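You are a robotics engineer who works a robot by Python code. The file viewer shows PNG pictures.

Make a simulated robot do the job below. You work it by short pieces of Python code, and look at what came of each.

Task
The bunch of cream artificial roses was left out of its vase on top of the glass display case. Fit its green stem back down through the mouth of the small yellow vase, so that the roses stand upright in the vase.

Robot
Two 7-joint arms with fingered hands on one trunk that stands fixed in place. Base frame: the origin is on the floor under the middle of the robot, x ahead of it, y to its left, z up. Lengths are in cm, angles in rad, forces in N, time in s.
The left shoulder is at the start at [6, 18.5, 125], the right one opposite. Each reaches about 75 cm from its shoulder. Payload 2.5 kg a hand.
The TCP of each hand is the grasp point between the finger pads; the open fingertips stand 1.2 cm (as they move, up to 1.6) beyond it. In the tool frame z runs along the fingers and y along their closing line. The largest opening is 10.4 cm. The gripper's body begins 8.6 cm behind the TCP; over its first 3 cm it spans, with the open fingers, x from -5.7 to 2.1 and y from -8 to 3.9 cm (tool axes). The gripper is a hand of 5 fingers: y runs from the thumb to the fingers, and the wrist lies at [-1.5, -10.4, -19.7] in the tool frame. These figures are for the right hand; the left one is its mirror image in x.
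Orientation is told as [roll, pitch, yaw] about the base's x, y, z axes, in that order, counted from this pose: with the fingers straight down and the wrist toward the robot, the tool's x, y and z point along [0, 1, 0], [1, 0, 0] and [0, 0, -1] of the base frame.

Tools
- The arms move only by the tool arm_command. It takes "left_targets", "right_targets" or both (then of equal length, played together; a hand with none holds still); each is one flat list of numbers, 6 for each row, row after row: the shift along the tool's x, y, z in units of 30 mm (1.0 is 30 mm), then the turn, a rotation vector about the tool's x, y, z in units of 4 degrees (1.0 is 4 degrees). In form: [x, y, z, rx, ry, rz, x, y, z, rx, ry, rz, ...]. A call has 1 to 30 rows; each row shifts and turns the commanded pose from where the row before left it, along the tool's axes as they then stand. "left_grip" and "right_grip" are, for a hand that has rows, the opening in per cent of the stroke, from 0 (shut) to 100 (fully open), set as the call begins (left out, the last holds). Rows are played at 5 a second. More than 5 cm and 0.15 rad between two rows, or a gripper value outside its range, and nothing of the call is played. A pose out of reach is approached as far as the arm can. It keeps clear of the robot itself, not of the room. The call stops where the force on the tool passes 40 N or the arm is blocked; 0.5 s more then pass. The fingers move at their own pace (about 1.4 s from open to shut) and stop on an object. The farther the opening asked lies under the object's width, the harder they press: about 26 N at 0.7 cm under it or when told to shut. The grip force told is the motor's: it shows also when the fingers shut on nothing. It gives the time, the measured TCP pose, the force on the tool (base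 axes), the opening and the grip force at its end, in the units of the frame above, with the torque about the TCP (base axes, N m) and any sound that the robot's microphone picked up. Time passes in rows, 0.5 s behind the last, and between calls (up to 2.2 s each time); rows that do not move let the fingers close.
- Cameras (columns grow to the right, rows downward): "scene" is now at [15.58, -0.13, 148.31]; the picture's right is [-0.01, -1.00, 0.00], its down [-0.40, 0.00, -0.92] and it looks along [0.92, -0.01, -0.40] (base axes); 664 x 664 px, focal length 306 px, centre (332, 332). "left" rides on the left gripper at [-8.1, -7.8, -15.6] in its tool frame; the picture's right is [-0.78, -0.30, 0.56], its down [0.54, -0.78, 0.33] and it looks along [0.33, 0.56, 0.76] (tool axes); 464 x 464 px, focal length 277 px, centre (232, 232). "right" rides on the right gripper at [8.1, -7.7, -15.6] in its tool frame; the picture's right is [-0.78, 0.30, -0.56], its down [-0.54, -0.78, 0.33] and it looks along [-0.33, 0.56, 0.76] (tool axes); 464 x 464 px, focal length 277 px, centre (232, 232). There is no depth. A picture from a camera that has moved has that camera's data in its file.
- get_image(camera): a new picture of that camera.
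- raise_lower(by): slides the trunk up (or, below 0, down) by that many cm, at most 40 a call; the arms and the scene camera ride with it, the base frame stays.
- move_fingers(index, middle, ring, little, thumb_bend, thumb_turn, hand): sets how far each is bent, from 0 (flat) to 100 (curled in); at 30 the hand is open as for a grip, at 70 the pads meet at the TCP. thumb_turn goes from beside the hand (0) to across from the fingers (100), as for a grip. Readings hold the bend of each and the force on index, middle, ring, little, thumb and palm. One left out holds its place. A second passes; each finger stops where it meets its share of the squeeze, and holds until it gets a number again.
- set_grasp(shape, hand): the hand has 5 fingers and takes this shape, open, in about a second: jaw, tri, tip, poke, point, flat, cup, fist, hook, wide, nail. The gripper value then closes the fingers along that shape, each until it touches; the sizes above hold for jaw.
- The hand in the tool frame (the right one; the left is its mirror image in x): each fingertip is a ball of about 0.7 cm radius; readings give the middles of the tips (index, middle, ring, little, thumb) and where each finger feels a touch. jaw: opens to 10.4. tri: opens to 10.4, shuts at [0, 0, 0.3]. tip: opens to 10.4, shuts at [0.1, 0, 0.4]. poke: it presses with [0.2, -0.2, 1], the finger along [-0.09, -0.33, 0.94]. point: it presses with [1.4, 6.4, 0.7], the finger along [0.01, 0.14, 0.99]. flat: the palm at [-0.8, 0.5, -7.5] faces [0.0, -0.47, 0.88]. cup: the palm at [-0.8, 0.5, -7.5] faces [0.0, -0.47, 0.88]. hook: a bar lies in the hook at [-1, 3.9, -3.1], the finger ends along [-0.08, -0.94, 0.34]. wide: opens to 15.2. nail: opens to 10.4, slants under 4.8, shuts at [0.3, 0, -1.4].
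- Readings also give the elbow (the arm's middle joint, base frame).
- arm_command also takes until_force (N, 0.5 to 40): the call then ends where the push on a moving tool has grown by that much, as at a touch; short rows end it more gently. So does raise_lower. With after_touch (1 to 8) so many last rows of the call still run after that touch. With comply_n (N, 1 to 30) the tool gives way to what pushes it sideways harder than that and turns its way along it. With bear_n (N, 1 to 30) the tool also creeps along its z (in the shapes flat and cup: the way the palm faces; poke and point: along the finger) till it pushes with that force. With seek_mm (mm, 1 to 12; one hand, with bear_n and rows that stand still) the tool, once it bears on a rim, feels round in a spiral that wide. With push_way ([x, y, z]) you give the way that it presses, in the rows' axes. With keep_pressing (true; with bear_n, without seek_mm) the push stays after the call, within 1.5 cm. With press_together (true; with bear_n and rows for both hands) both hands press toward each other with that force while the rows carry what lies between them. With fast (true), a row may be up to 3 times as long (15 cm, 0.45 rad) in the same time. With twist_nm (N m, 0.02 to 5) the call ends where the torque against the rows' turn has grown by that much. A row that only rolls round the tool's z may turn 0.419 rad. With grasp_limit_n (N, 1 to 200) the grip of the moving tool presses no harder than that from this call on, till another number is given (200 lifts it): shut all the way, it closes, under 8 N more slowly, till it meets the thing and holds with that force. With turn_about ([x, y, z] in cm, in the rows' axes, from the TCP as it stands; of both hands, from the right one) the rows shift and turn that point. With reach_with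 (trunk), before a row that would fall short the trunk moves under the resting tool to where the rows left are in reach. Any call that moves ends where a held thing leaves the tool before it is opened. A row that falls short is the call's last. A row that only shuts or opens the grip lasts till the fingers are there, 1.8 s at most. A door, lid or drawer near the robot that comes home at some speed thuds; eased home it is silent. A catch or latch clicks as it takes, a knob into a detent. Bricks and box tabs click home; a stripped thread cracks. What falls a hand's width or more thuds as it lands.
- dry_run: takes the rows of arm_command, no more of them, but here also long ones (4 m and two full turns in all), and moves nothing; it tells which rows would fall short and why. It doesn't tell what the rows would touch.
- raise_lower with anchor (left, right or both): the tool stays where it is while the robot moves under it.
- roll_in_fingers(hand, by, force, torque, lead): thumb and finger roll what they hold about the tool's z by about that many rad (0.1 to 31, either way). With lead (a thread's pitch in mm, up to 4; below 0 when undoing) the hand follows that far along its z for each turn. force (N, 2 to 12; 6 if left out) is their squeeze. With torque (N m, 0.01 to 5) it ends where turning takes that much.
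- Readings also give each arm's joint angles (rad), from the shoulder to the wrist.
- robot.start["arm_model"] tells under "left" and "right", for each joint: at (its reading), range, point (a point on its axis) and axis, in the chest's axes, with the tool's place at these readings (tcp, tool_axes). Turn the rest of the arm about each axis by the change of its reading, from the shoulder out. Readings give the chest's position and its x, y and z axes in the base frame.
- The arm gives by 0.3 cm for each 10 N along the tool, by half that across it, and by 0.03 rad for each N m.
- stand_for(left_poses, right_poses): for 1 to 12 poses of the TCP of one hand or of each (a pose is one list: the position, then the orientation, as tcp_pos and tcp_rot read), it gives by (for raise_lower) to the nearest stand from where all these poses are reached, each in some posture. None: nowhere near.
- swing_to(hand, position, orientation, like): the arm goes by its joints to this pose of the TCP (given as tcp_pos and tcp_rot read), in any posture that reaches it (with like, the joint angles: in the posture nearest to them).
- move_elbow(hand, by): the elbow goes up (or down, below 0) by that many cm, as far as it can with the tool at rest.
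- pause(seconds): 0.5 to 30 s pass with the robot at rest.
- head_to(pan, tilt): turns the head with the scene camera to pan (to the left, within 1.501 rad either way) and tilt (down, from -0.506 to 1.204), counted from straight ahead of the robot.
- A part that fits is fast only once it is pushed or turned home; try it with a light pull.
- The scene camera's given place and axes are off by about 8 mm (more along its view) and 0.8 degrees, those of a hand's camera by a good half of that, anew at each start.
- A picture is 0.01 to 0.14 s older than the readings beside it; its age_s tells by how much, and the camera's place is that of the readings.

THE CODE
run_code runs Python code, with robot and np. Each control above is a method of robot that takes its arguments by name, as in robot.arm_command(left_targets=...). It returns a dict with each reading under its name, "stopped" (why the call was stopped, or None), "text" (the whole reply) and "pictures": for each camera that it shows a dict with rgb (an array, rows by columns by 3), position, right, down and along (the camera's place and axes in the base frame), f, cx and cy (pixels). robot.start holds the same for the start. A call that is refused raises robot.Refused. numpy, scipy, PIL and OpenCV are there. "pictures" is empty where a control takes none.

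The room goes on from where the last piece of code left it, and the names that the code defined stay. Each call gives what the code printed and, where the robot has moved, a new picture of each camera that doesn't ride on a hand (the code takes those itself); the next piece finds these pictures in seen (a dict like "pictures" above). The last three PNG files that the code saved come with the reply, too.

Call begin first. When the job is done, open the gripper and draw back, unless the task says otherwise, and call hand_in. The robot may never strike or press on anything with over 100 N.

Request:
begin()

```text
The code runs in /workdir/runs/start0.
clock: 0.0
left_tcp_pos: [35.33, 14.67, 153.21]
left_tcp_rot: [-0.001, -0.001, 0.002]
left_contact_force: [0.2, -0.2, 0.1]
left_ft_torque: [0.0, -0.02, 0.03]
left_gripper_width: 10.34
left_gripper_force: 0.0
left_shape: jaw
left_bend: [30.0, 30.0, 30.0, 30.0, 30.0, 97.0]
left_finger forces: [0.0, 0.0, 0.0, 0.0, 0.0, 0.0]
left_fingertips: [[-0.54, 5.83, 0.27], [1.1, 5.92, 0.42], [2.77, 5.96, -0.01], [4.38, 5.68, -1.92], [-0.04, -5.92, 0.22]]
left_joint angles: [2.859, 0.213, -1.885, 0.555, 2.049, -2.012, 0.351]
left_elbow: [14.1, 22.39, 150.71]
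right_tcp_pos: [35.13, -15.06, 153.36]
right_tcp_rot: [0.001, -0.001, -0.001]
right_contact_force: [0.6, 0.0, -0.2]
right_ft_torque: [0.02, -0.01, -0.01]
right_gripper_width: 10.34
right_gripper_force: 0.1
right_shape: jaw
right_bend: [30.0, 30.0, 30.0, 30.0, 30.0, 97.0]
right_finger forces: [0.1, 0.1, 0.1, 0.0, 0.0, 0.0]
right_fingertips: [[0.54, 5.78, 0.32], [-1.07, 5.88, 0.33], [-2.81, 5.94, -0.02], [-4.29, 5.71, -1.92], [-0.04, -5.9, 0.3]]
right_joint angles: [2.864, 0.227, -1.887, 0.571, 2.051, -2.012, 0.351]
right_elbow: [14.21, -22.65, 150.54]
trunk travel left (down, up): [-80.5, 4.5]
chest position: [0.29, 0.08, 125.01]
chest axes: [[1.0, 0.0004, -0.0025], [-0.0004, 1.0, 0.0], [0.0025, 0.0, 1.0]]
head pan, tilt: [-0.012, 0.403]
at 0 s; pictures: scene
```

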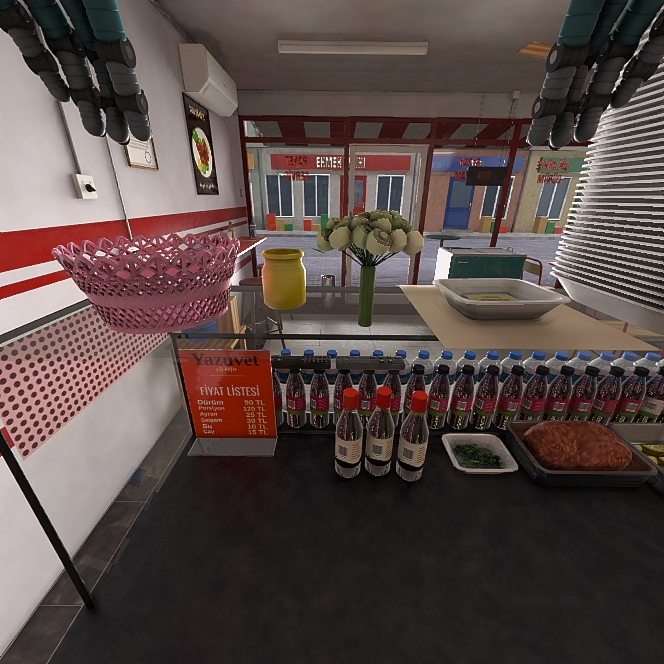

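```python
from PIL import Image
import numpy as np, json
print(robot.start.keys())
print(robot.start['arm_model'])
sc=robot.start['pictures']['scene']
print({k:v for k,v in sc.items() if k!='rgb'})
Image.fromarray(sc['rgb']).crop((230,180,460,360)).resize((1150,900),Image.LANCZOS).save('a.png')
for c in ['left','right']:
    r=robot.get_image(camera=c)
    p=r['pictures'][c]
    print({k:v for k,v in p.items() if k!='rgb'})
    Image.fromarray(p['rgb']).resize((928,928),Image.LANCZOS).save(c+'.png')
```

```text
dict_keys(['stopped', 'text', 'clock', 'left_tcp_pos', 'left_tcp_rot', 'left_contact_force', 'left_ft_torque', 'left_gripper_width', 'left_gripper_force', 'left_shape', 'left_bend', 'left_finger forces', 'left_fingertips', 'left_joint angles', 'left_elbow', 'right_tcp_pos', 'right_tcp_rot', 'right_contact_force', 'right_ft_torque', 'right_gripper_width', 'right_gripper_force', 'right_shape', 'right_bend', 'right_finger forces', 'right_fingertips', 'right_joint angles', 'right_elbow', 'trunk travel left (down, up)', 'chest position', 'chest axes', 'head pan, tilt', 'pictures', 'arm_model'])
{'left': {'at': [2.85902, 0.21328, -1.88548, 0.55519, 2.04919, -2.01219, 0.35064], 'range': [[-1.15192, 2.96706], [-0.40143, 2.56563], [-2.56563, 2.56563], [0.03491, 2.51327], [-2.86234, 2.86234], [-2.00713, 2.00713], [-3.00197, 3.00197]], 'point': [[5.69, 12.48, 0.01], [5.69, 18.5, 0.01], [7.88, 20.22, 7.62], [13.69, 22.36, 25.59], [16.77, 21.63, 33.37], [23.98, 16.26, 48.2], [27.31, 16.26, 43.83]], 'axis': [[0.0, -1.0, 0.0], [-0.961, 0.0, 0.2764], [-0.2701, -0.2117, -0.9392], [0.8958, 0.3024, -0.3258], [-0.4157, 0.31, -0.8551], [-0.2724, -0.9394, -0.2081], [-0.607, 0.0, 0.7947]], 'slides': [False, False, False, False, False, False, False], 'tcp': [34.55, 14.76, 28.54], 'tool_axes':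 [[-0.0006, 1.0, -0.0004], [1.0, 0.0006, 0.0065], [0.0065, -0.0004, -1.0]]}, 'right': {'at': [2.86409, 0.22707, -1.8867, 0.56985, 2.05059, -2.01219, 0.35064], 'range': [[-1.15192, 2.96706], [-0.40143, 2.56563], [-2.56563, 2.56563], [0.03491, 2.51327], [-2.86234, 2.86234], [-2.00713, 2.00713], [-3.00197, 3.00197]], 'point': [[5.69, -12.48, 0.01], [5.69, -18.5, 0.01], [7.84, -20.32, 7.61], [13.55, -22.72, 25.57], [16.63, -22.0, 33.36], [23.84, -16.62, 48.18], [27.17, -16.61, 43.81]], 'axis': [[0.0, -1.0, 0.0], [0.9624, 0.0, -0.2717], [0.2647, -0.2251, 0.9377], [-0.8957, 0.3028, 0.3255], [0.4156, 0.3102, 0.855], [0.2733, -0.9392, 0.2078], [0.6068, 0.0007, -0.7949]], 'slides': [False, False, False, False, False, False, False], 'tcp': [34.4, -15.1, 28.52], 'tool_axes': [[-0.0004, 1.0, 0.0006], [1.0, 0.0004, 0.0062], [0.0062, 0.0006, -1.0]]}}
{'position': array([ 1.5580e+01, -1.3000e-01,  1.4831e+02]), 'right': array([-0.0124, -0.9999,  0.    ]), 'down': array([-0.3951,  0.0049, -0.9186]), 'along': array([ 0.9186, -0.0114, -0.3951]), 'f': 305.8, 'cx': 332.0, 'cy': 332.0, 'age_s': 0.028}
{'position': array([ 27.35,   6.76, 168.95]), 'right': array([-0.2954, -0.7767, -0.5563]), 'down': array([-0.7771,  0.5341, -0.333 ]), 'along': array([ 0.5557,  0.334 , -0.7613]), 'f': 276.8, 'cx': 232.0, 'cy': 232.0, 'age_s': 0.028}
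{'position': array([ 27.41,  -6.94, 169.02]), 'right': array([ 0.2961, -0.7762,  0.5568]), 'down': array([-0.7763, -0.5352, -0.3332]), 'along': array([ 0.5565, -0.3335, -0.7609]), 'f': 276.8, 'cx': 232.0, 'cy': 232.0, 'age_s': 0.02}
at 0 s; pictures: a.png, left.png, right.png
```

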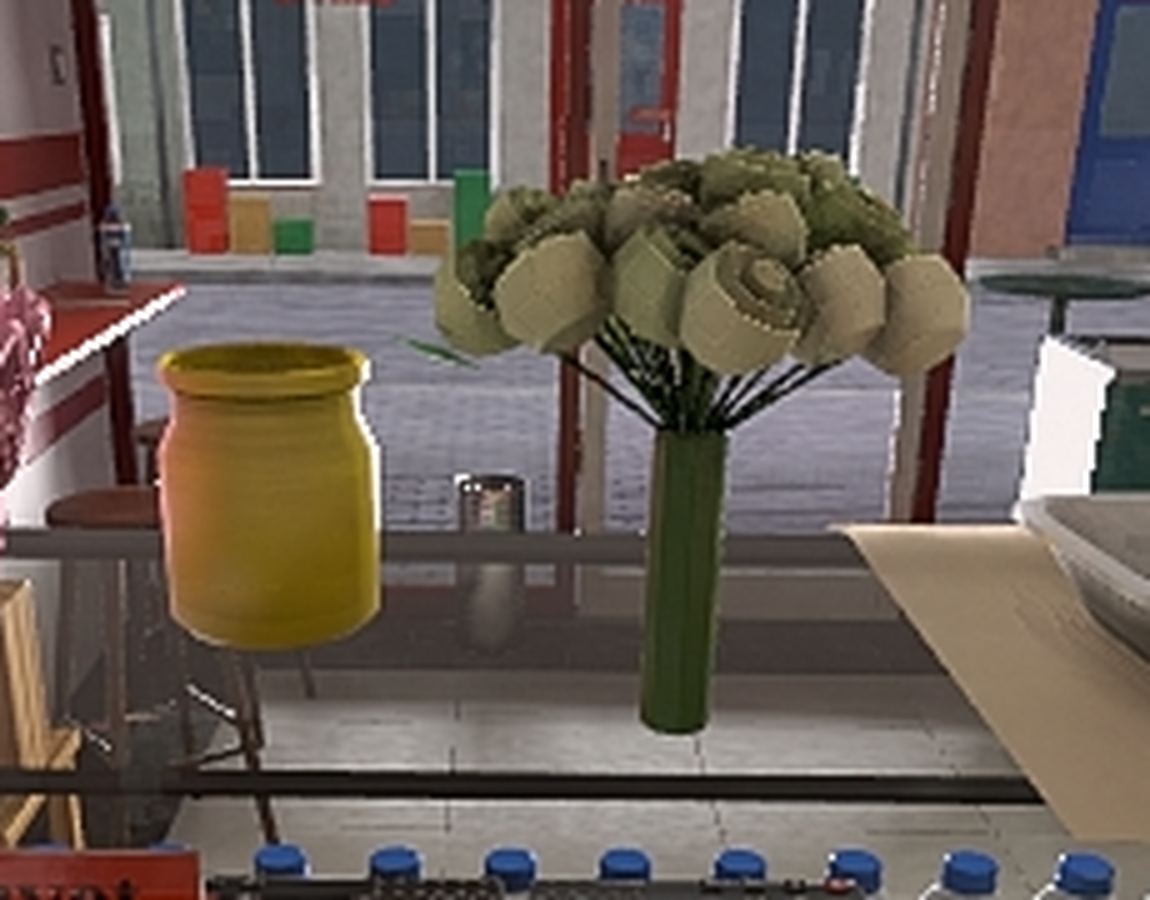

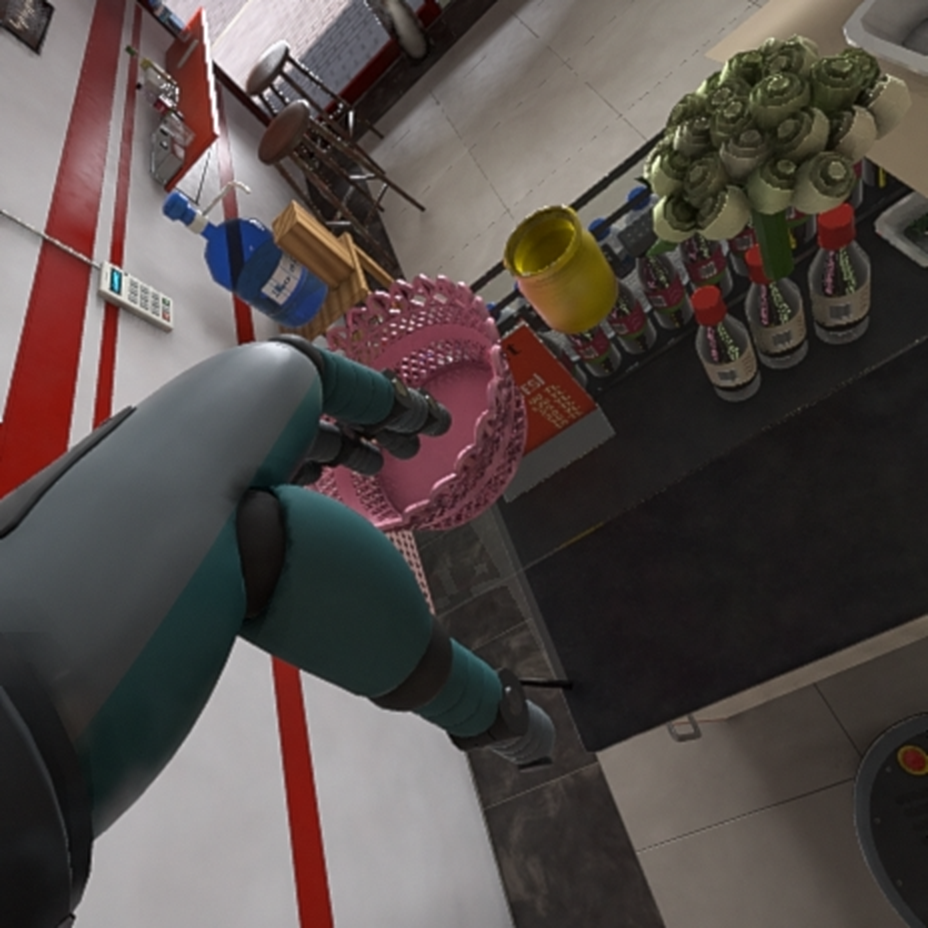

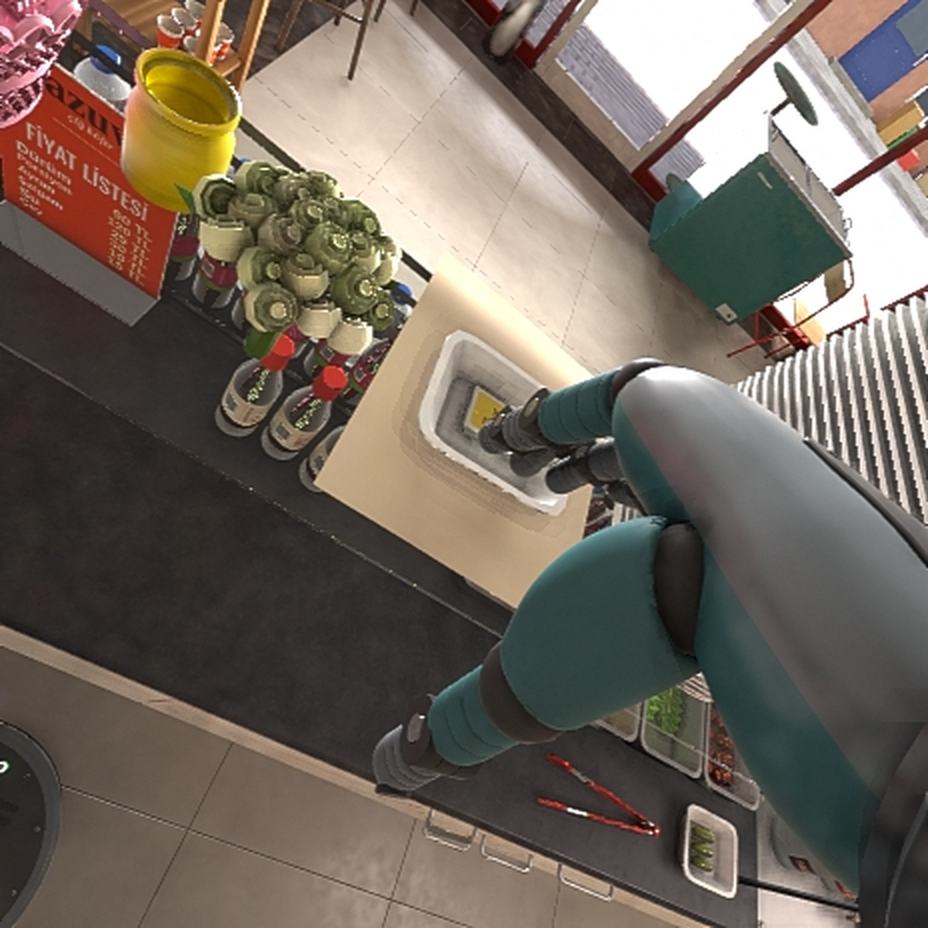

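```python
P0={'scene':sc}
for c in ['left','right']:
    P0[c]=robot.get_image(camera=c)['pictures'][c]
def ray(p,u,v):
    d=np.array(p['along'])+np.array(p['right'])*(u-p['cx'])/p['f']+np.array(p['down'])*(v-p['cy'])/p['f']
    return np.array(p['position'],float),d/np.linalg.norm(d)
def tri(obs):
    A=np.zeros((3,3));b=np.zeros(3);rs=[]
    for p,u,v in obs:
        o,d=ray(p,u,v);M=np.eye(3)-np.outer(d,d);A+=M;b+=M@o;rs.append((o,M))
    x=np.linalg.solve(A,b)
    return x.round(2),[round(float(np.linalg.norm(M@(x-o))),2) for o,M in rs]
def proj(p,x):
    d=np.array(x)-p['position'];z=d@p['along']
    return np.array([p['cx']+p['f']*(d@p['right'])/z,p['cy']+p['f']*(d@p['down'])/z])
def onz(p,u,v,z):
    o,d=ray(p,u,v);return o+d*(z-o[2])/d[2]
print('mouth',tri([(sc,283,251.8),(P0['left'],271.5,121),(P0['right'],94,46)]))
print('stem bot',tri([(sc,364.8,324.4),(P0['left'],389,134),(P0['right'],129,172)]))
def crop(p,box,s,name):
    im=Image.fromarray(p['rgb']).crop(box);im.resize((im.width*s,im.height*s),Image.LANCZOS).save(name)
crop(P0['left'],(230,0,464,200),5,'left.png')
crop(P0['right'],(30,0,264,220),5,'right.png')
```

```text
mouth (array([ 58.79,   6.71, 141.81]), [0.61, 0.42, 0.29])
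stem bot (array([ 51.58,  -4.32, 133.84]), [0.42, 0.25, 0.18])
at 0 s; pictures: left.png, right.png
```

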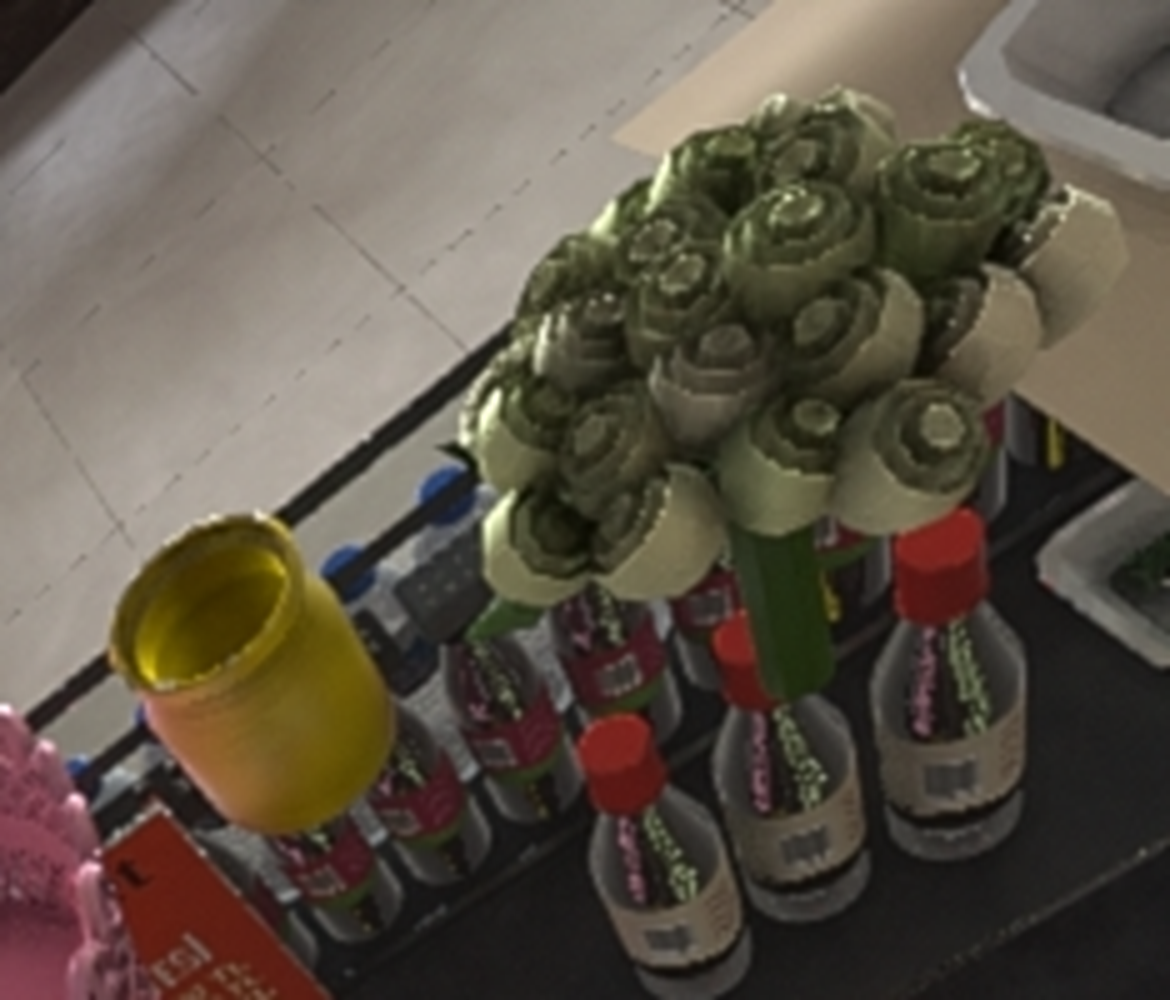

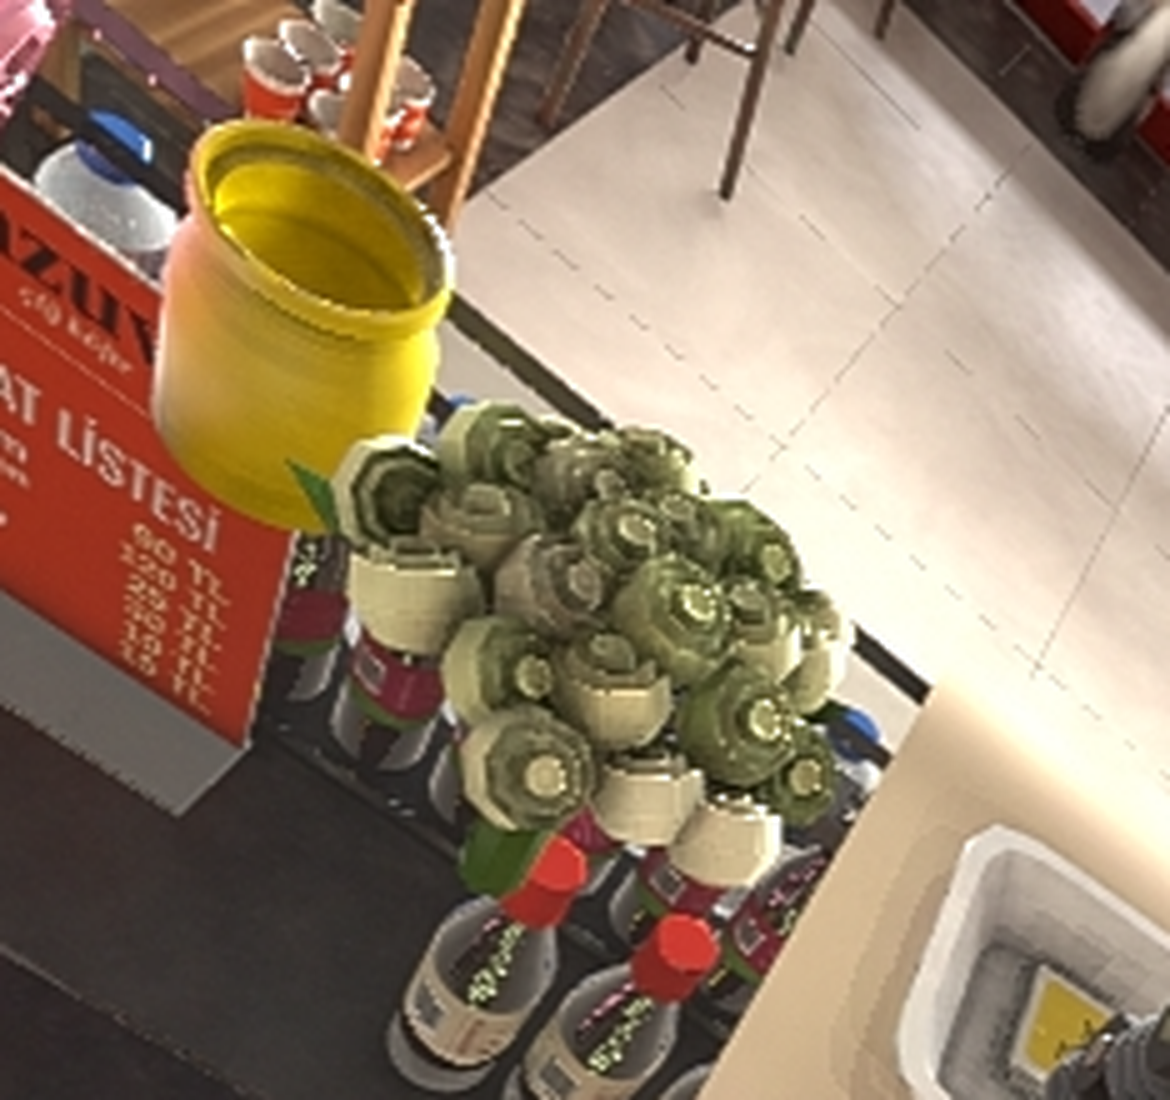

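```python
L,R=P0['left'],P0['right']
print('paper far-left corner',tri([(sc,397,285),(L,352.5,27.5),(R,218,133)]))
print('paper near-left', onz(R,157,242,133.6))
for n,(u,v) in dict(front_edge_l=(200,336),front_edge_r=(430,338),back=(330,288),tray_bot=(470,320),basket_bot=(160,333),basket_bot_r=(228,312),vase_front=(285,309.5)).items():
    print(n,onz(sc,u,v,133.6).round(1))
print('tray near left top',tri([(sc,462,303),(R,213,217)]))
print('tray far left top',tri([(sc,435,280),(R,229,167),(L,424,14)]))
crop(sc,(30,200,330,380),4,'a.png')
crop(sc,(380,220,664,400),4,'b.png')
crop(L,(130,90,330,290),5,'left.png')
```

```text
paper far-left corner (array([ 72.84, -12.5 , 133.27]), [0.8, 1.33, 1.08])
paper near-left [ 44.59559492 -12.40445866 133.6       ]
front_edge_l [ 48.8  15.1 133.6]
front_edge_r [ 47.9 -11.9 133.6]
back [ 70.2  -0.4 133.6]
tray_bot [ 53.6 -19.1 133.6]
basket_bot [ 49.7  20.2 133.6]
basket_bot_r [ 57.2  14.3 133.6]
vase_front [ 58.2   6.2 133.6]
tray near left top (array([ 51.57, -17.05, 136.6 ]), [0.35, 0.35])
tray far left top (array([ 62.04, -16.28, 136.87]), [0.39, 0.2, 0.42])
at 0 s; pictures: a.png, b.png, left.png
```

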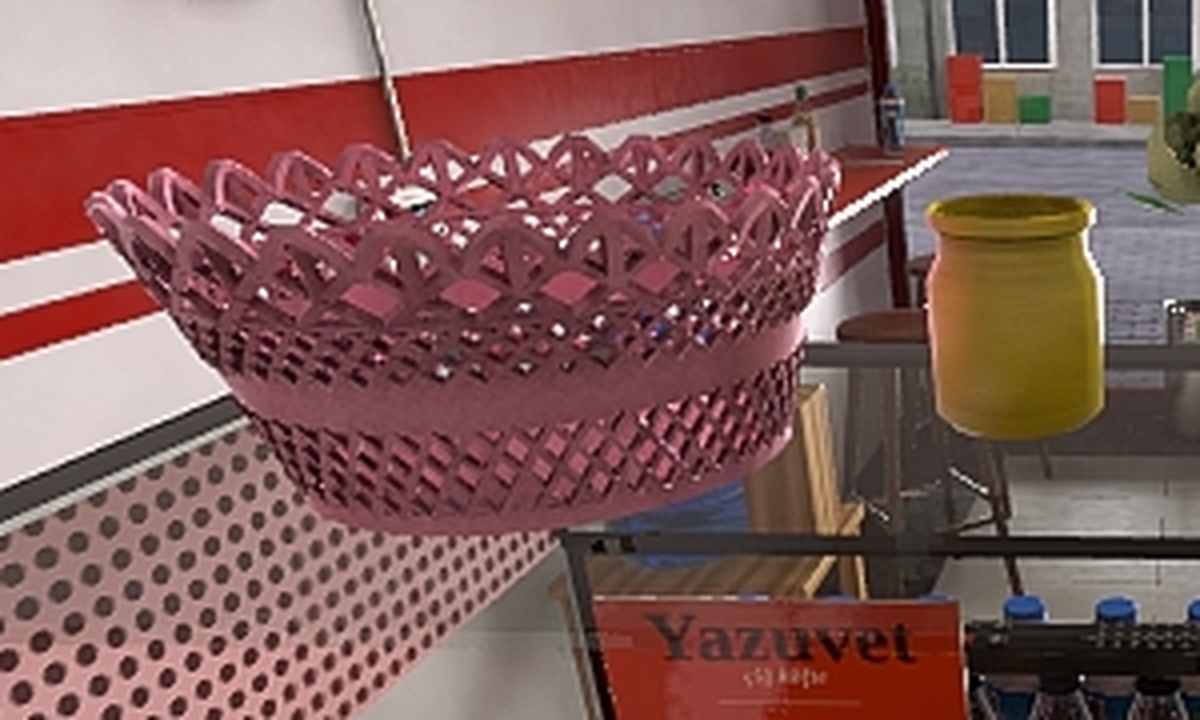

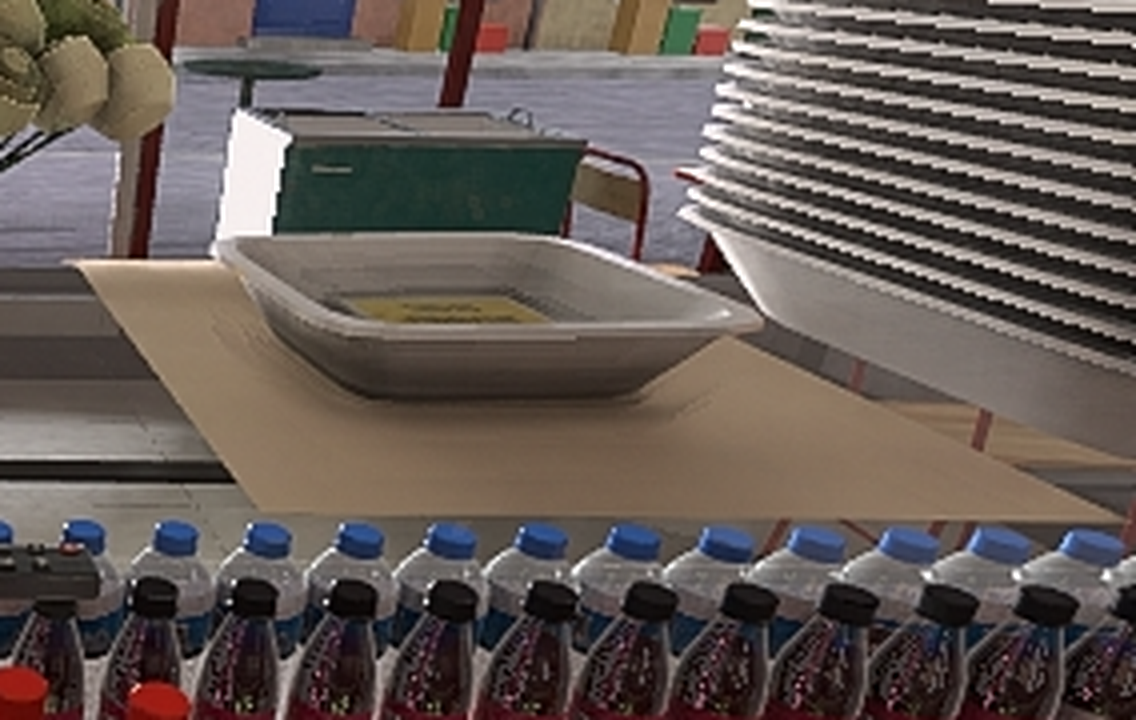

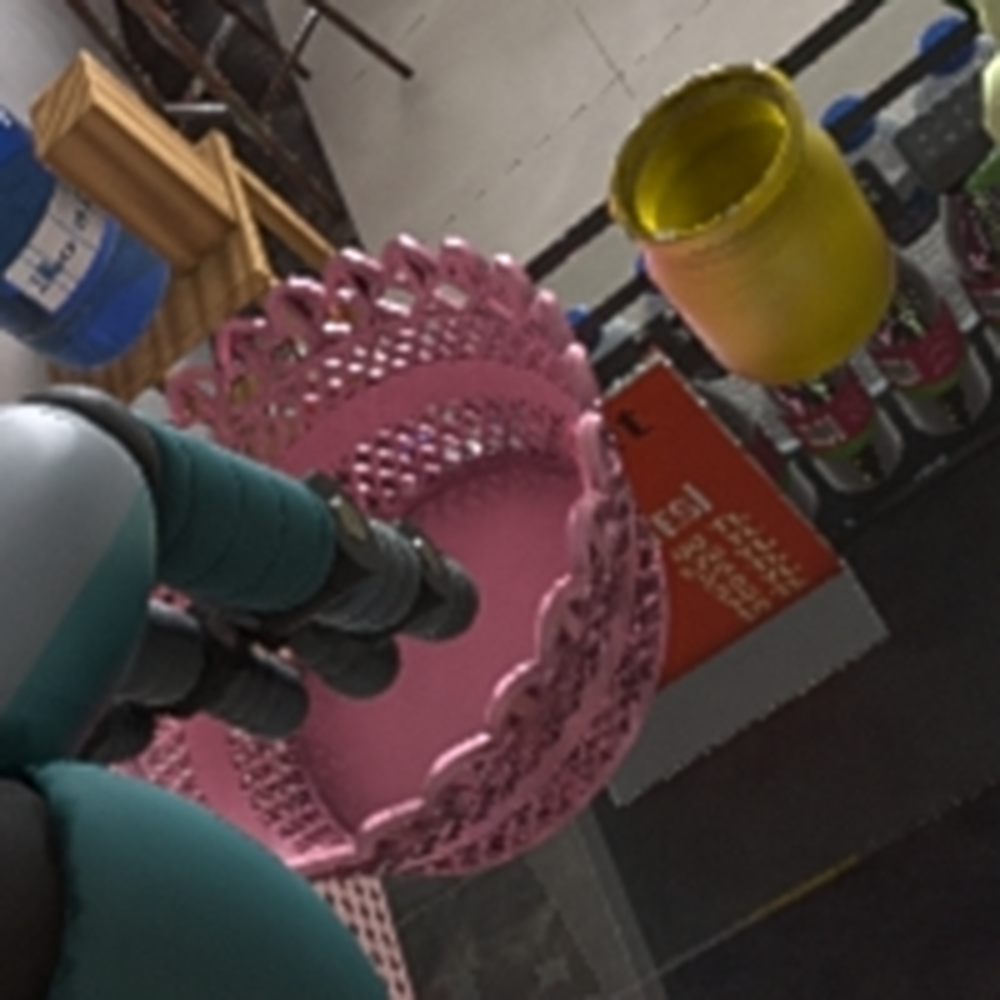

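```python
from scipy.spatial.transform import Rotation as Rot
print('glass edge',onz(L,260,283,133.6),onz(L,463,172,133.6),onz(R,100,215,133.6),onz(sc,220,359,133.6))
R0=np.array([[0,1,0],[1,0,0],[0,0,-1.]]).T
def Rm(rpy): return Rot.from_euler('xyz',rpy).as_matrix()@R0
def rpy(M): return Rot.from_matrix(M@R0.T).as_euler('xyz')
def side(psi): return [np.pi/2,0,np.radians(psi-90)]
print(Rm(side(40)).round(2))
def show(r,h='right'):
    print({k.replace(h+'_',''):r[k] for k in r if k.startswith(h)},'stopped',r['stopped'],'clock',r['clock'])
for sh in ['tri','tip']:
    r=robot.set_grasp(shape=sh,hand='right');print(sh,r['right_fingertips'],r['right_bend'])
    r=robot.arm_command(right_targets=[0]*6*3,right_grip=17);print(sh,r['right_fingertips'],r['right_bend'],r['right_gripper_width'])
    p=robot.get_image(camera='right')['pictures']['right'];crop(p,(0,0,464,464),2,sh+'.png')
for psi in [25,35,45]:
    zz=Rm(side(psi))[:,2]
    ps=[list(np.array([51.6,-4.3,140.3])-12*zz)+side(psi),[51.6,-4.3,140.3]+side(psi),[51.6,-4.3,151]+side(psi),[58.8,6.7,151]+side(psi),[58.8,6.7,142.5]+side(psi)]
    print(psi,robot.stand_for(right_poses=[[float(a) for a in q] for q in ps])['text'])
```

```text
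glass edge [ 42.73952952  20.99122086 133.6       ] [ 41.98883746  -6.41791855 133.6       ] [ 43.71133505  -4.49208584 133.6       ] [ 43.01825422  10.84362365 133.6       ]
[[ 0.    0.64  0.77]
 [ 0.   -0.77  0.64]
 [ 1.    0.   -0.  ]]
tri [[0.76, 5.88, 0.23], [-0.89, 5.85, 0.41], [-2.48, -0.83, -5.05], [-3.62, -0.9, -5.47], [-0.04, -5.9, 0.3]] [31.0, 30.0, 92.0, 92.0, 30.0, 97.0]
tri [[0.82, 1.61, 0.41], [-0.91, 1.59, 0.44], [-2.55, -0.64, -5.42], [-3.57, -0.79, -6.22], [-0.09, -1.68, 0.27]] [63.0, 63.0, 95.0, 96.0, 64.0, 100.0] 1.66
tip [[0.09, 5.4, 0.42], [-0.84, -0.52, -4.39], [-2.55, -0.64, -5.42], [-3.57, -0.79, -6.22], [0.03, -5.91, 0.26]] [32.0, 91.0, 95.0, 96.0, 30.0, 97.0]
tip [[-0.06, 1.45, 0.41], [-0.94, -0.28, -4.65], [-2.55, -0.64, -5.42], [-3.71, -0.77, -6.16], [0.03, -1.69, 0.29]] [63.0, 93.0, 95.0, 96.0, 64.0, 100.0] 1.55
25 by: None
35 by: None
45 by: 0.0
at 7 s; pictures: scene, tri.png, tip.png
```

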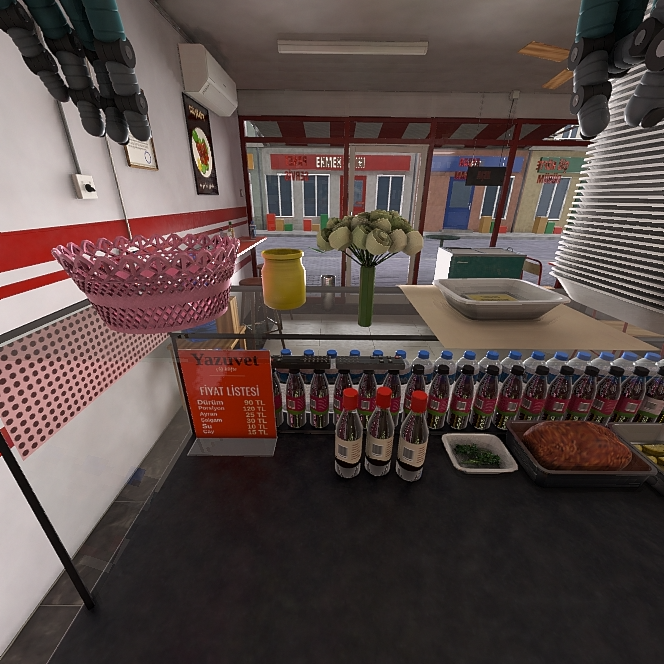

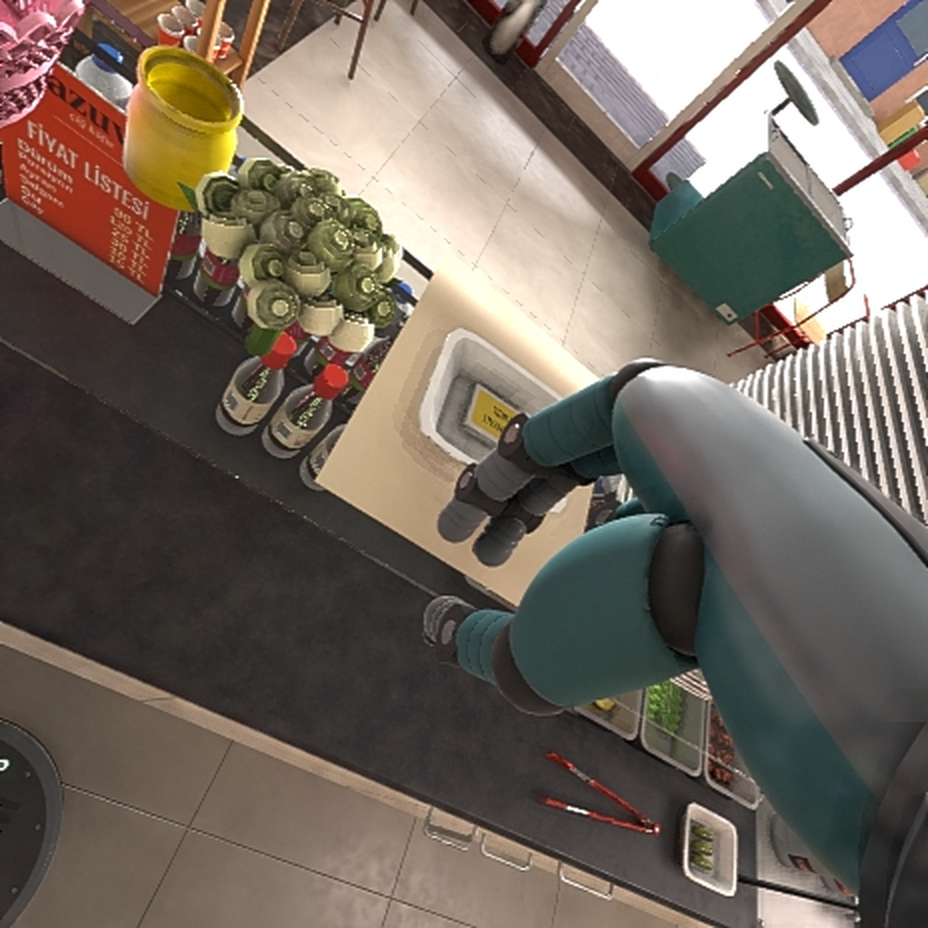

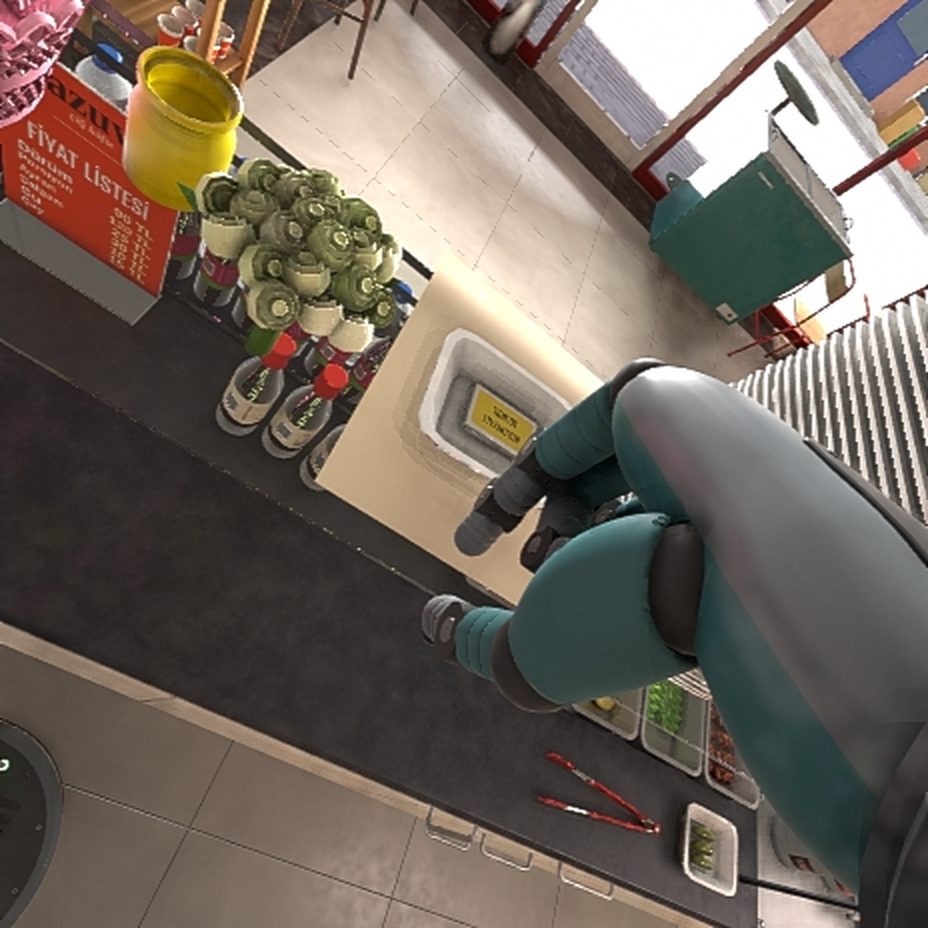

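```python
from scipy.optimize import least_squares
AM=robot.start['arm_model']
def fk(q,h='right',chest=(0.29,0.08,125.01)):
    m=AM[h];T=np.eye(4);pts=[]
    for i in range(7):
        a=np.array(m['axis'][i]);a=a/np.linalg.norm(a);p=np.array(m['point'][i])
        pts.append(T[:3,:3]@p+T[:3,3]+chest)
        M=Rot.from_rotvec(a*(q[i]-m['at'][i])).as_matrix();Ti=np.eye(4);Ti[:3,:3]=M;Ti[:3,3]=p-M@p
        T=T@Ti
    return T[:3,:3]@m['tcp']+T[:3,3]+chest,T[:3,:3]@np.array(m['tool_axes']).T,np.array(pts)
def ik(pos,o,q0,h='right',chest=(0.29,0.08,125.01),w=0.05):
    rg=np.array(AM[h]['range']);Rt=Rm(o)
    def f(q):
        p,M,_=fk(q,h,chest);return np.r_[p-pos,20*Rot.from_matrix(M@Rt.T).as_rotvec(),w*(q-q0)]
    s=least_squares(f,np.clip(q0,rg[:,0]+.01,rg[:,1]-.01),bounds=(rg[:,0],rg[:,1]));return s.x,np.linalg.norm(s.fun[:6])
np.set_printoptions(suppress=True,precision=2,linewidth=160)
print(fk(AM['right']['at'])[:2])
rng=np.random.default_rng(0);rg=np.array(AM['right']['range'])
for psi in [45,55]:
  zz=Rm(side(psi))[:,2]
  for pos in [np.array([51.6,-4.3,140.3])-12*zz,[51.6,-4.3,140.3],[58.8,6.7,151],[58.8,6.7,142.5]]:
    print(psi,pos)
    out=[]
    for k in range(10):
        q,e=ik(np.array(pos),side(psi),rng.uniform(rg[:,0],rg[:,1])*0.6)
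        if e<0.3: out.append((fk(q)[2][3][2],q))
    for z,q in sorted(out,key=lambda a:a[0])[::2]: print('  ',q,'elbow',fk(q)[2][3],'wrist',fk(q)[2][5])
```

```text
(array([ 34.69, -15.02, 153.53]), array([[-0.  ,  1.  ,  0.01],
       [ 1.  ,  0.  ,  0.  ],
       [ 0.  ,  0.01, -1.  ]]))
45 [ 43.11 -12.79 140.3 ]
   [ 1.11  0.07  0.02  2.48  0.24 -2.01  1.69] elbow [ 31.04 -20.45 114.98] wrist [ 21.79 -19.36 138.8 ]
   [ 1.11  0.08  0.02  2.48  0.24 -2.01  1.69] elbow [ 31.04 -20.48 114.98] wrist [ 21.79 -19.36 138.8 ]
   [ 1.23  0.76 -0.34  2.48 -2.5   1.68 -0.77] elbow [ 25.5  -36.56 120.24] wrist [ 21.78 -19.35 138.8 ]
   [ 1.4   0.98 -0.57  2.48  0.72 -1.53  2.57] elbow [ 22.02 -40.2  123.99] wrist [ 21.79 -19.35 138.81]
   [-0.59  1.94  1.29  2.48  0.77 -1.13  3.  ] elbow [ 12.87 -42.9  134.3 ] wrist [ 21.79 -19.35 138.81]
45 [51.6, -4.3, 140.3]
   [ 1.02 -0.27 -0.15  2.13 -0.17 -1.61  1.56] elbow [ 29.2  -11.   113.25] wrist [ 30.27 -10.87 138.8 ]
   [ 1.05 -0.12 -0.23  2.13 -0.08 -1.63  1.71] elbow [ 30.18 -14.62 113.5 ] wrist [ 30.27 -10.87 138.81]
   [ 1.07 -0.05 -0.28  2.13 -0.04 -1.63  1.79] elbow [ 30.55 -16.42 113.84] wrist [ 30.27 -10.87 138.81]
   [ 1.22  0.29 -0.53  2.13  0.17 -1.6   2.18] elbow [ 31.13 -25.14 117.6 ] wrist [ 30.27 -10.87 138.81]
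45 [58.8, 6.7, 151]
   [ 1.53 -0.4  -0.2   1.32  2.86  1.34 -1.31] elbow [ 30.73  -7.5  125.98] wrist [ 37.43   0.28 149.4 ]
   [ 1.53 -0.4  -0.2   1.32 -0.27 -1.34  1.82] elbow [ 30.73  -7.51 126.04] wrist [ 37.47   0.13 149.51]
   [ 1.53 -0.4  -0.2   1.32 -0.27 -1.34  1.82] elbow [ 30.73  -7.51 126.04] wrist [ 37.47   0.13 149.51]
   [ 1.55 -0.33 -0.29  1.32 -0.19 -1.36  1.9 ] elbow [ 31.39  -9.19 126.48] wrist [ 37.47   0.13 149.51]
45 [58.8, 6.7, 142.5]
   [ 1.2  -0.4  -0.29  1.57  2.8   1.29 -1.33] elbow [ 29.61  -7.34 117.83] wrist [ 37.47   0.14 141.  ]
   [ 1.2  -0.4  -0.29  1.58 -0.35 -1.29  1.81] elbow [ 29.61  -7.34 117.84] wrist [ 37.47   0.13 141.01]
   [ 1.2  -0.4  -0.29  1.58 -0.35 -1.29  1.81] elbow [ 29.61  -7.34 117.84] wrist [ 37.47   0.13 141.01]
   [ 1.38 -0.05 -0.67  1.58 -0.05 -1.37  2.23] elbow [ 32.7  -15.76 121.54] wrist [ 37.47   0.13 141.01]
   [ 1.71  0.21 -1.14  1.58 -2.86  1.32 -0.47] elbow [ 32.39 -22.2  129.62] wrist [ 37.47   0.14 141.  ]
55 [ 44.72 -14.13 140.3 ]
   [ 1.02  0.42  0.08  2.34  0.71 -1.69  1.86] elbow [ 28.08 -29.48 113.96] wrist [ 24.85 -24.3  138.81]
   [ 1.03  0.75 -0.09  2.34  0.84 -1.44  2.11] elbow [ 23.99 -36.73 116.47] wrist [ 24.85 -24.3  138.81]
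   [ 1.46  1.28 -0.75  2.34  0.91 -0.98  2.51] elbow [ 15.22 -43.86 125.44] wrist [ 24.85 -24.3  138.81]
   [ 1.67  1.33 -1.    2.35 -2.24  0.92 -0.57] elbow [ 13.99 -44.21 126.96] wrist [ 24.85 -24.3  138.79]
   [0.24 2.53 0.01 2.34 2.86 0.41 1.24] elbow [  2.59 -33.91 146.96] wrist [ 24.85 -24.31 138.8 ]
55 [51.6, -4.3, 140.3]
   [ 1.04 -0.28  0.02  2.11  0.08 -1.6   1.41] elbow [ 29.34 -10.9  113.59] wrist [ 31.74 -14.47 138.8 ]
   [ 1.04 -0.4   0.1   2.11  0.01 -1.61  1.29] elbow [ 28.55  -8.05 114.25] wrist [ 31.74 -14.47 138.8 ]
   [ 1.04 -0.4   0.1   2.11  0.01 -1.61  1.29] elbow [ 28.55  -8.05 114.25] wrist [ 31.74 -14.47 138.8 ]
   [ 1.13  0.27 -0.35  2.11  0.37 -1.47  1.99] elbow [ 30.47 -24.99 115.52] wrist [ 31.74 -14.47 138.81]
   [ 1.39  0.66 -0.76  2.11  0.53 -1.26  2.43] elbow [ 28.08 -33.86 122.53] wrist [ 31.74 -14.47 138.81]
55 [58.8, 6.7, 151]
   [ 1.51 -0.4  -0.05  1.34 -0.09 -1.29  1.63] elbow [ 30.86  -7.77 125.62] wrist [ 38.94  -3.47 149.5 ]
   [ 1.51 -0.4  -0.05  1.34 -0.09 -1.29  1.63] elbow [ 30.86  -7.77 125.62] wrist [ 38.94  -3.47 149.5 ]
   [ 1.51 -0.4  -0.05  1.34 -0.09 -1.29  1.63] elbow [ 30.86  -7.77 125.62] wrist [ 38.94  -3.47 149.5 ]
   [ 1.52 -0.31 -0.17  1.34 -0.   -1.29  1.73] elbow [ 31.65  -9.86 125.83] wrist [ 38.94  -3.47 149.51]
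   [ 1.96  0.25 -1.18  1.34 -2.47  1.03 -0.64] elbow [ 30.27 -23.34 135.92] wrist [ 38.93  -3.47 149.5 ]
55 [58.8, 6.7, 142.5]
   [ 1.18 -0.4  -0.15  1.59 -0.12 -1.24  1.6 ] elbow [ 29.64  -7.59 117.53] wrist [ 38.94  -3.47 141.  ]
   [ 1.23 -0.21 -0.34  1.59  0.   -1.25  1.82] elbow [ 31.4  -12.13 118.15] wrist [ 38.94  -3.47 141.01]
   [ 1.27 -0.12 -0.44  1.59  0.07 -1.25  1.93] elbow [ 32.05 -14.4  118.93] wrist [ 38.94  -3.47 141.01]
   [ 1.71  0.32 -1.15  1.59 -2.72  1.09 -0.52] elbow [ 31.8  -25.2  129.54] wrist [ 38.93  -3.47 141.  ]
   [ 2.31  0.33 -1.97  1.59  0.6  -0.78 -3.  ] elbow [ 25.72 -25.33 142.21] wrist [ 38.93  -3.46 141.01]
at 7 s; pictures: none, as the robot has not moved
```

```python
print('bottle bottom',tri([(sc,378,468),(L,391,175),(R,140,218)]))
print('counter front',onz(L,297,375,100),onz(L,297,375,105))
state={}
def rd():
    r=robot.pause(seconds=0.5);return r
def rows_between(p0,M0,wps,step=1.5,ang=0.1):
    rows=[];p=np.array(p0,float);M=M0.copy()
    for pt,Mt in wps:
        pt=np.array(pt,float);rv=Rot.from_matrix(M.T@Mt).as_rotvec()
        n=int(max(1,np.ceil(np.linalg.norm(pt-p)/step-1e-6),np.ceil(np.linalg.norm(rv)/ang-1e-6)))
        dp=(pt-p)/n;dR=Rot.from_rotvec(rv/n).as_matrix()
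        for i in range(n):
            rows.append(np.r_[M.T@dp/3.0,rv/n/np.radians(4)]);p=p+dp;M=M@dR
    return rows
def flat(rows): return [float(a) for r in rows for a in r]
r=robot.head_to(pan=-0.6,tilt=0.4)
S1=robot.get_image(camera='scene')['pictures']['scene'];crop(S1,(0,0,664,664),1,'a.png')
r=robot.head_to(pan=0,tilt=0.3)
rows=rows_between(r['right_tcp_pos'],Rm(r['right_tcp_rot']),[([38,-18,150],Rm(side(55))),([42,-18,143],Rm(side(55)))],step=3,ang=0.12)
print(len(rows));print(robot.dry_run(right_targets=flat(rows))['text'])
```

```text
bottle bottom (array([ 70.53, -11.32,  88.68]), [0.65, 0.48, 0.21])
counter front [ 32.85  34.47 100.  ] [ 32.45  32.46 105.  ]
17
every row is in reach
right fingertips at the last pose, as now bent (base frame): [[43.6, -18.6, 143.0], [39.1, -21.7, 142.1], [38.4, -22.1, 140.5], [37.9, -22.6, 139.3], [40.8, -16.8, 143.0]]
at 10 s; pictures: scene, a.png
```

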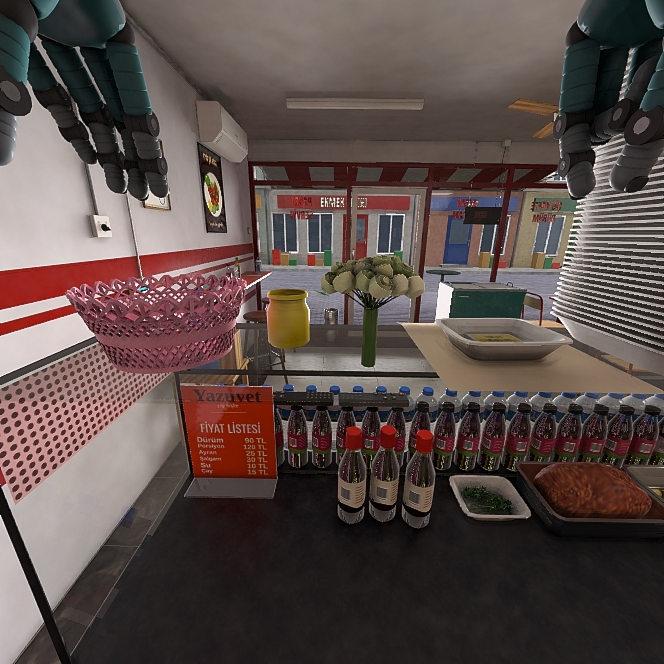

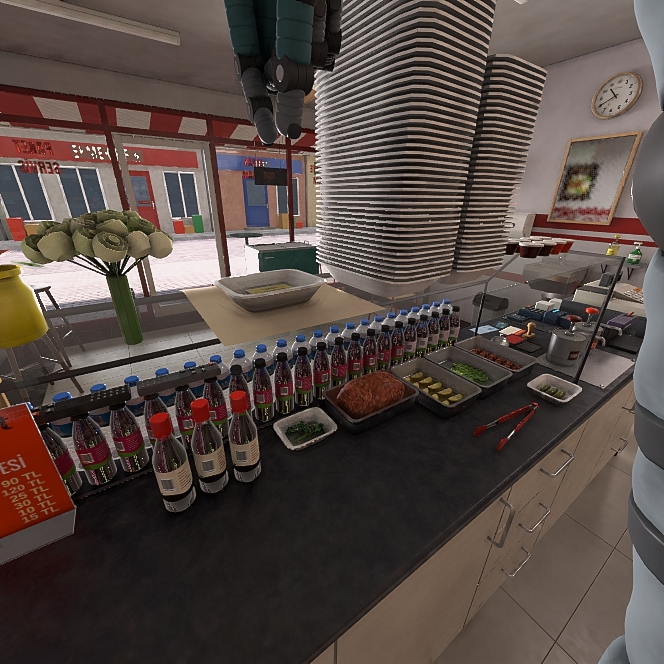

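```python
last=r
def go(wps,h='right',step=1.5,ang=0.1,extra=0,**kw):
    global last
    rows=rows_between(last[h+'_tcp_pos'],Rm(last[h+'_tcp_rot']),wps,step,ang)+[np.zeros(6)]*extra
    assert len(rows)<=30,len(rows)
    last=robot.arm_command(**{h+'_targets':flat(rows)},**kw)
    brief(last,h);return last
def brief(r,h='right'):
    print('pos',r[h+'_tcp_pos'],'rot',r[h+'_tcp_rot'],'F',r[h+'_contact_force'],'T',r[h+'_ft_torque'],'w',r[h+'_gripper_width'],'gf',r[h+'_gripper_force'],'\n  q',r[h+'_joint angles'],'elbow',r[h+'_elbow'],'chest',r['chest position'],'stopped',r['stopped'])
    print('  ff',r[h+'_finger forces'],[l for l in r['text'].split('\n') if 'sound' in l.lower() or 'touch' in l.lower() or 'short' in l.lower()])
def snap(c,name=None,box=None,s=2):
    p=robot.get_image(camera=c)['pictures'][c]
    crop(p,box or (0,0,p['rgb'].shape[1],p['rgb'].shape[0]),s,(name or c)+'.png');return p
go([([38,-18,151],Rm(side(55)))],step=2,ang=0.08)
R1=snap('right')
```

```text
pos [38.0, -18.03, 150.95] rot [1.571, -0.001, -0.606] F [0.3, 0.6, 0.6] T [0.02, 0.03, -0.03] w 1.54 gf 0.2 
  q [2.496, 1.356, -1.351, 2.131, 1.477, -1.073, 2.283] elbow [10.13, -44.36, 131.16] chest [0.25, -0.05, 124.92] stopped None
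  ff [0.1, 0.0, 0.0, 0.1, 0.1, 0.0] []
at 14 s; pictures: scene, right.png
```

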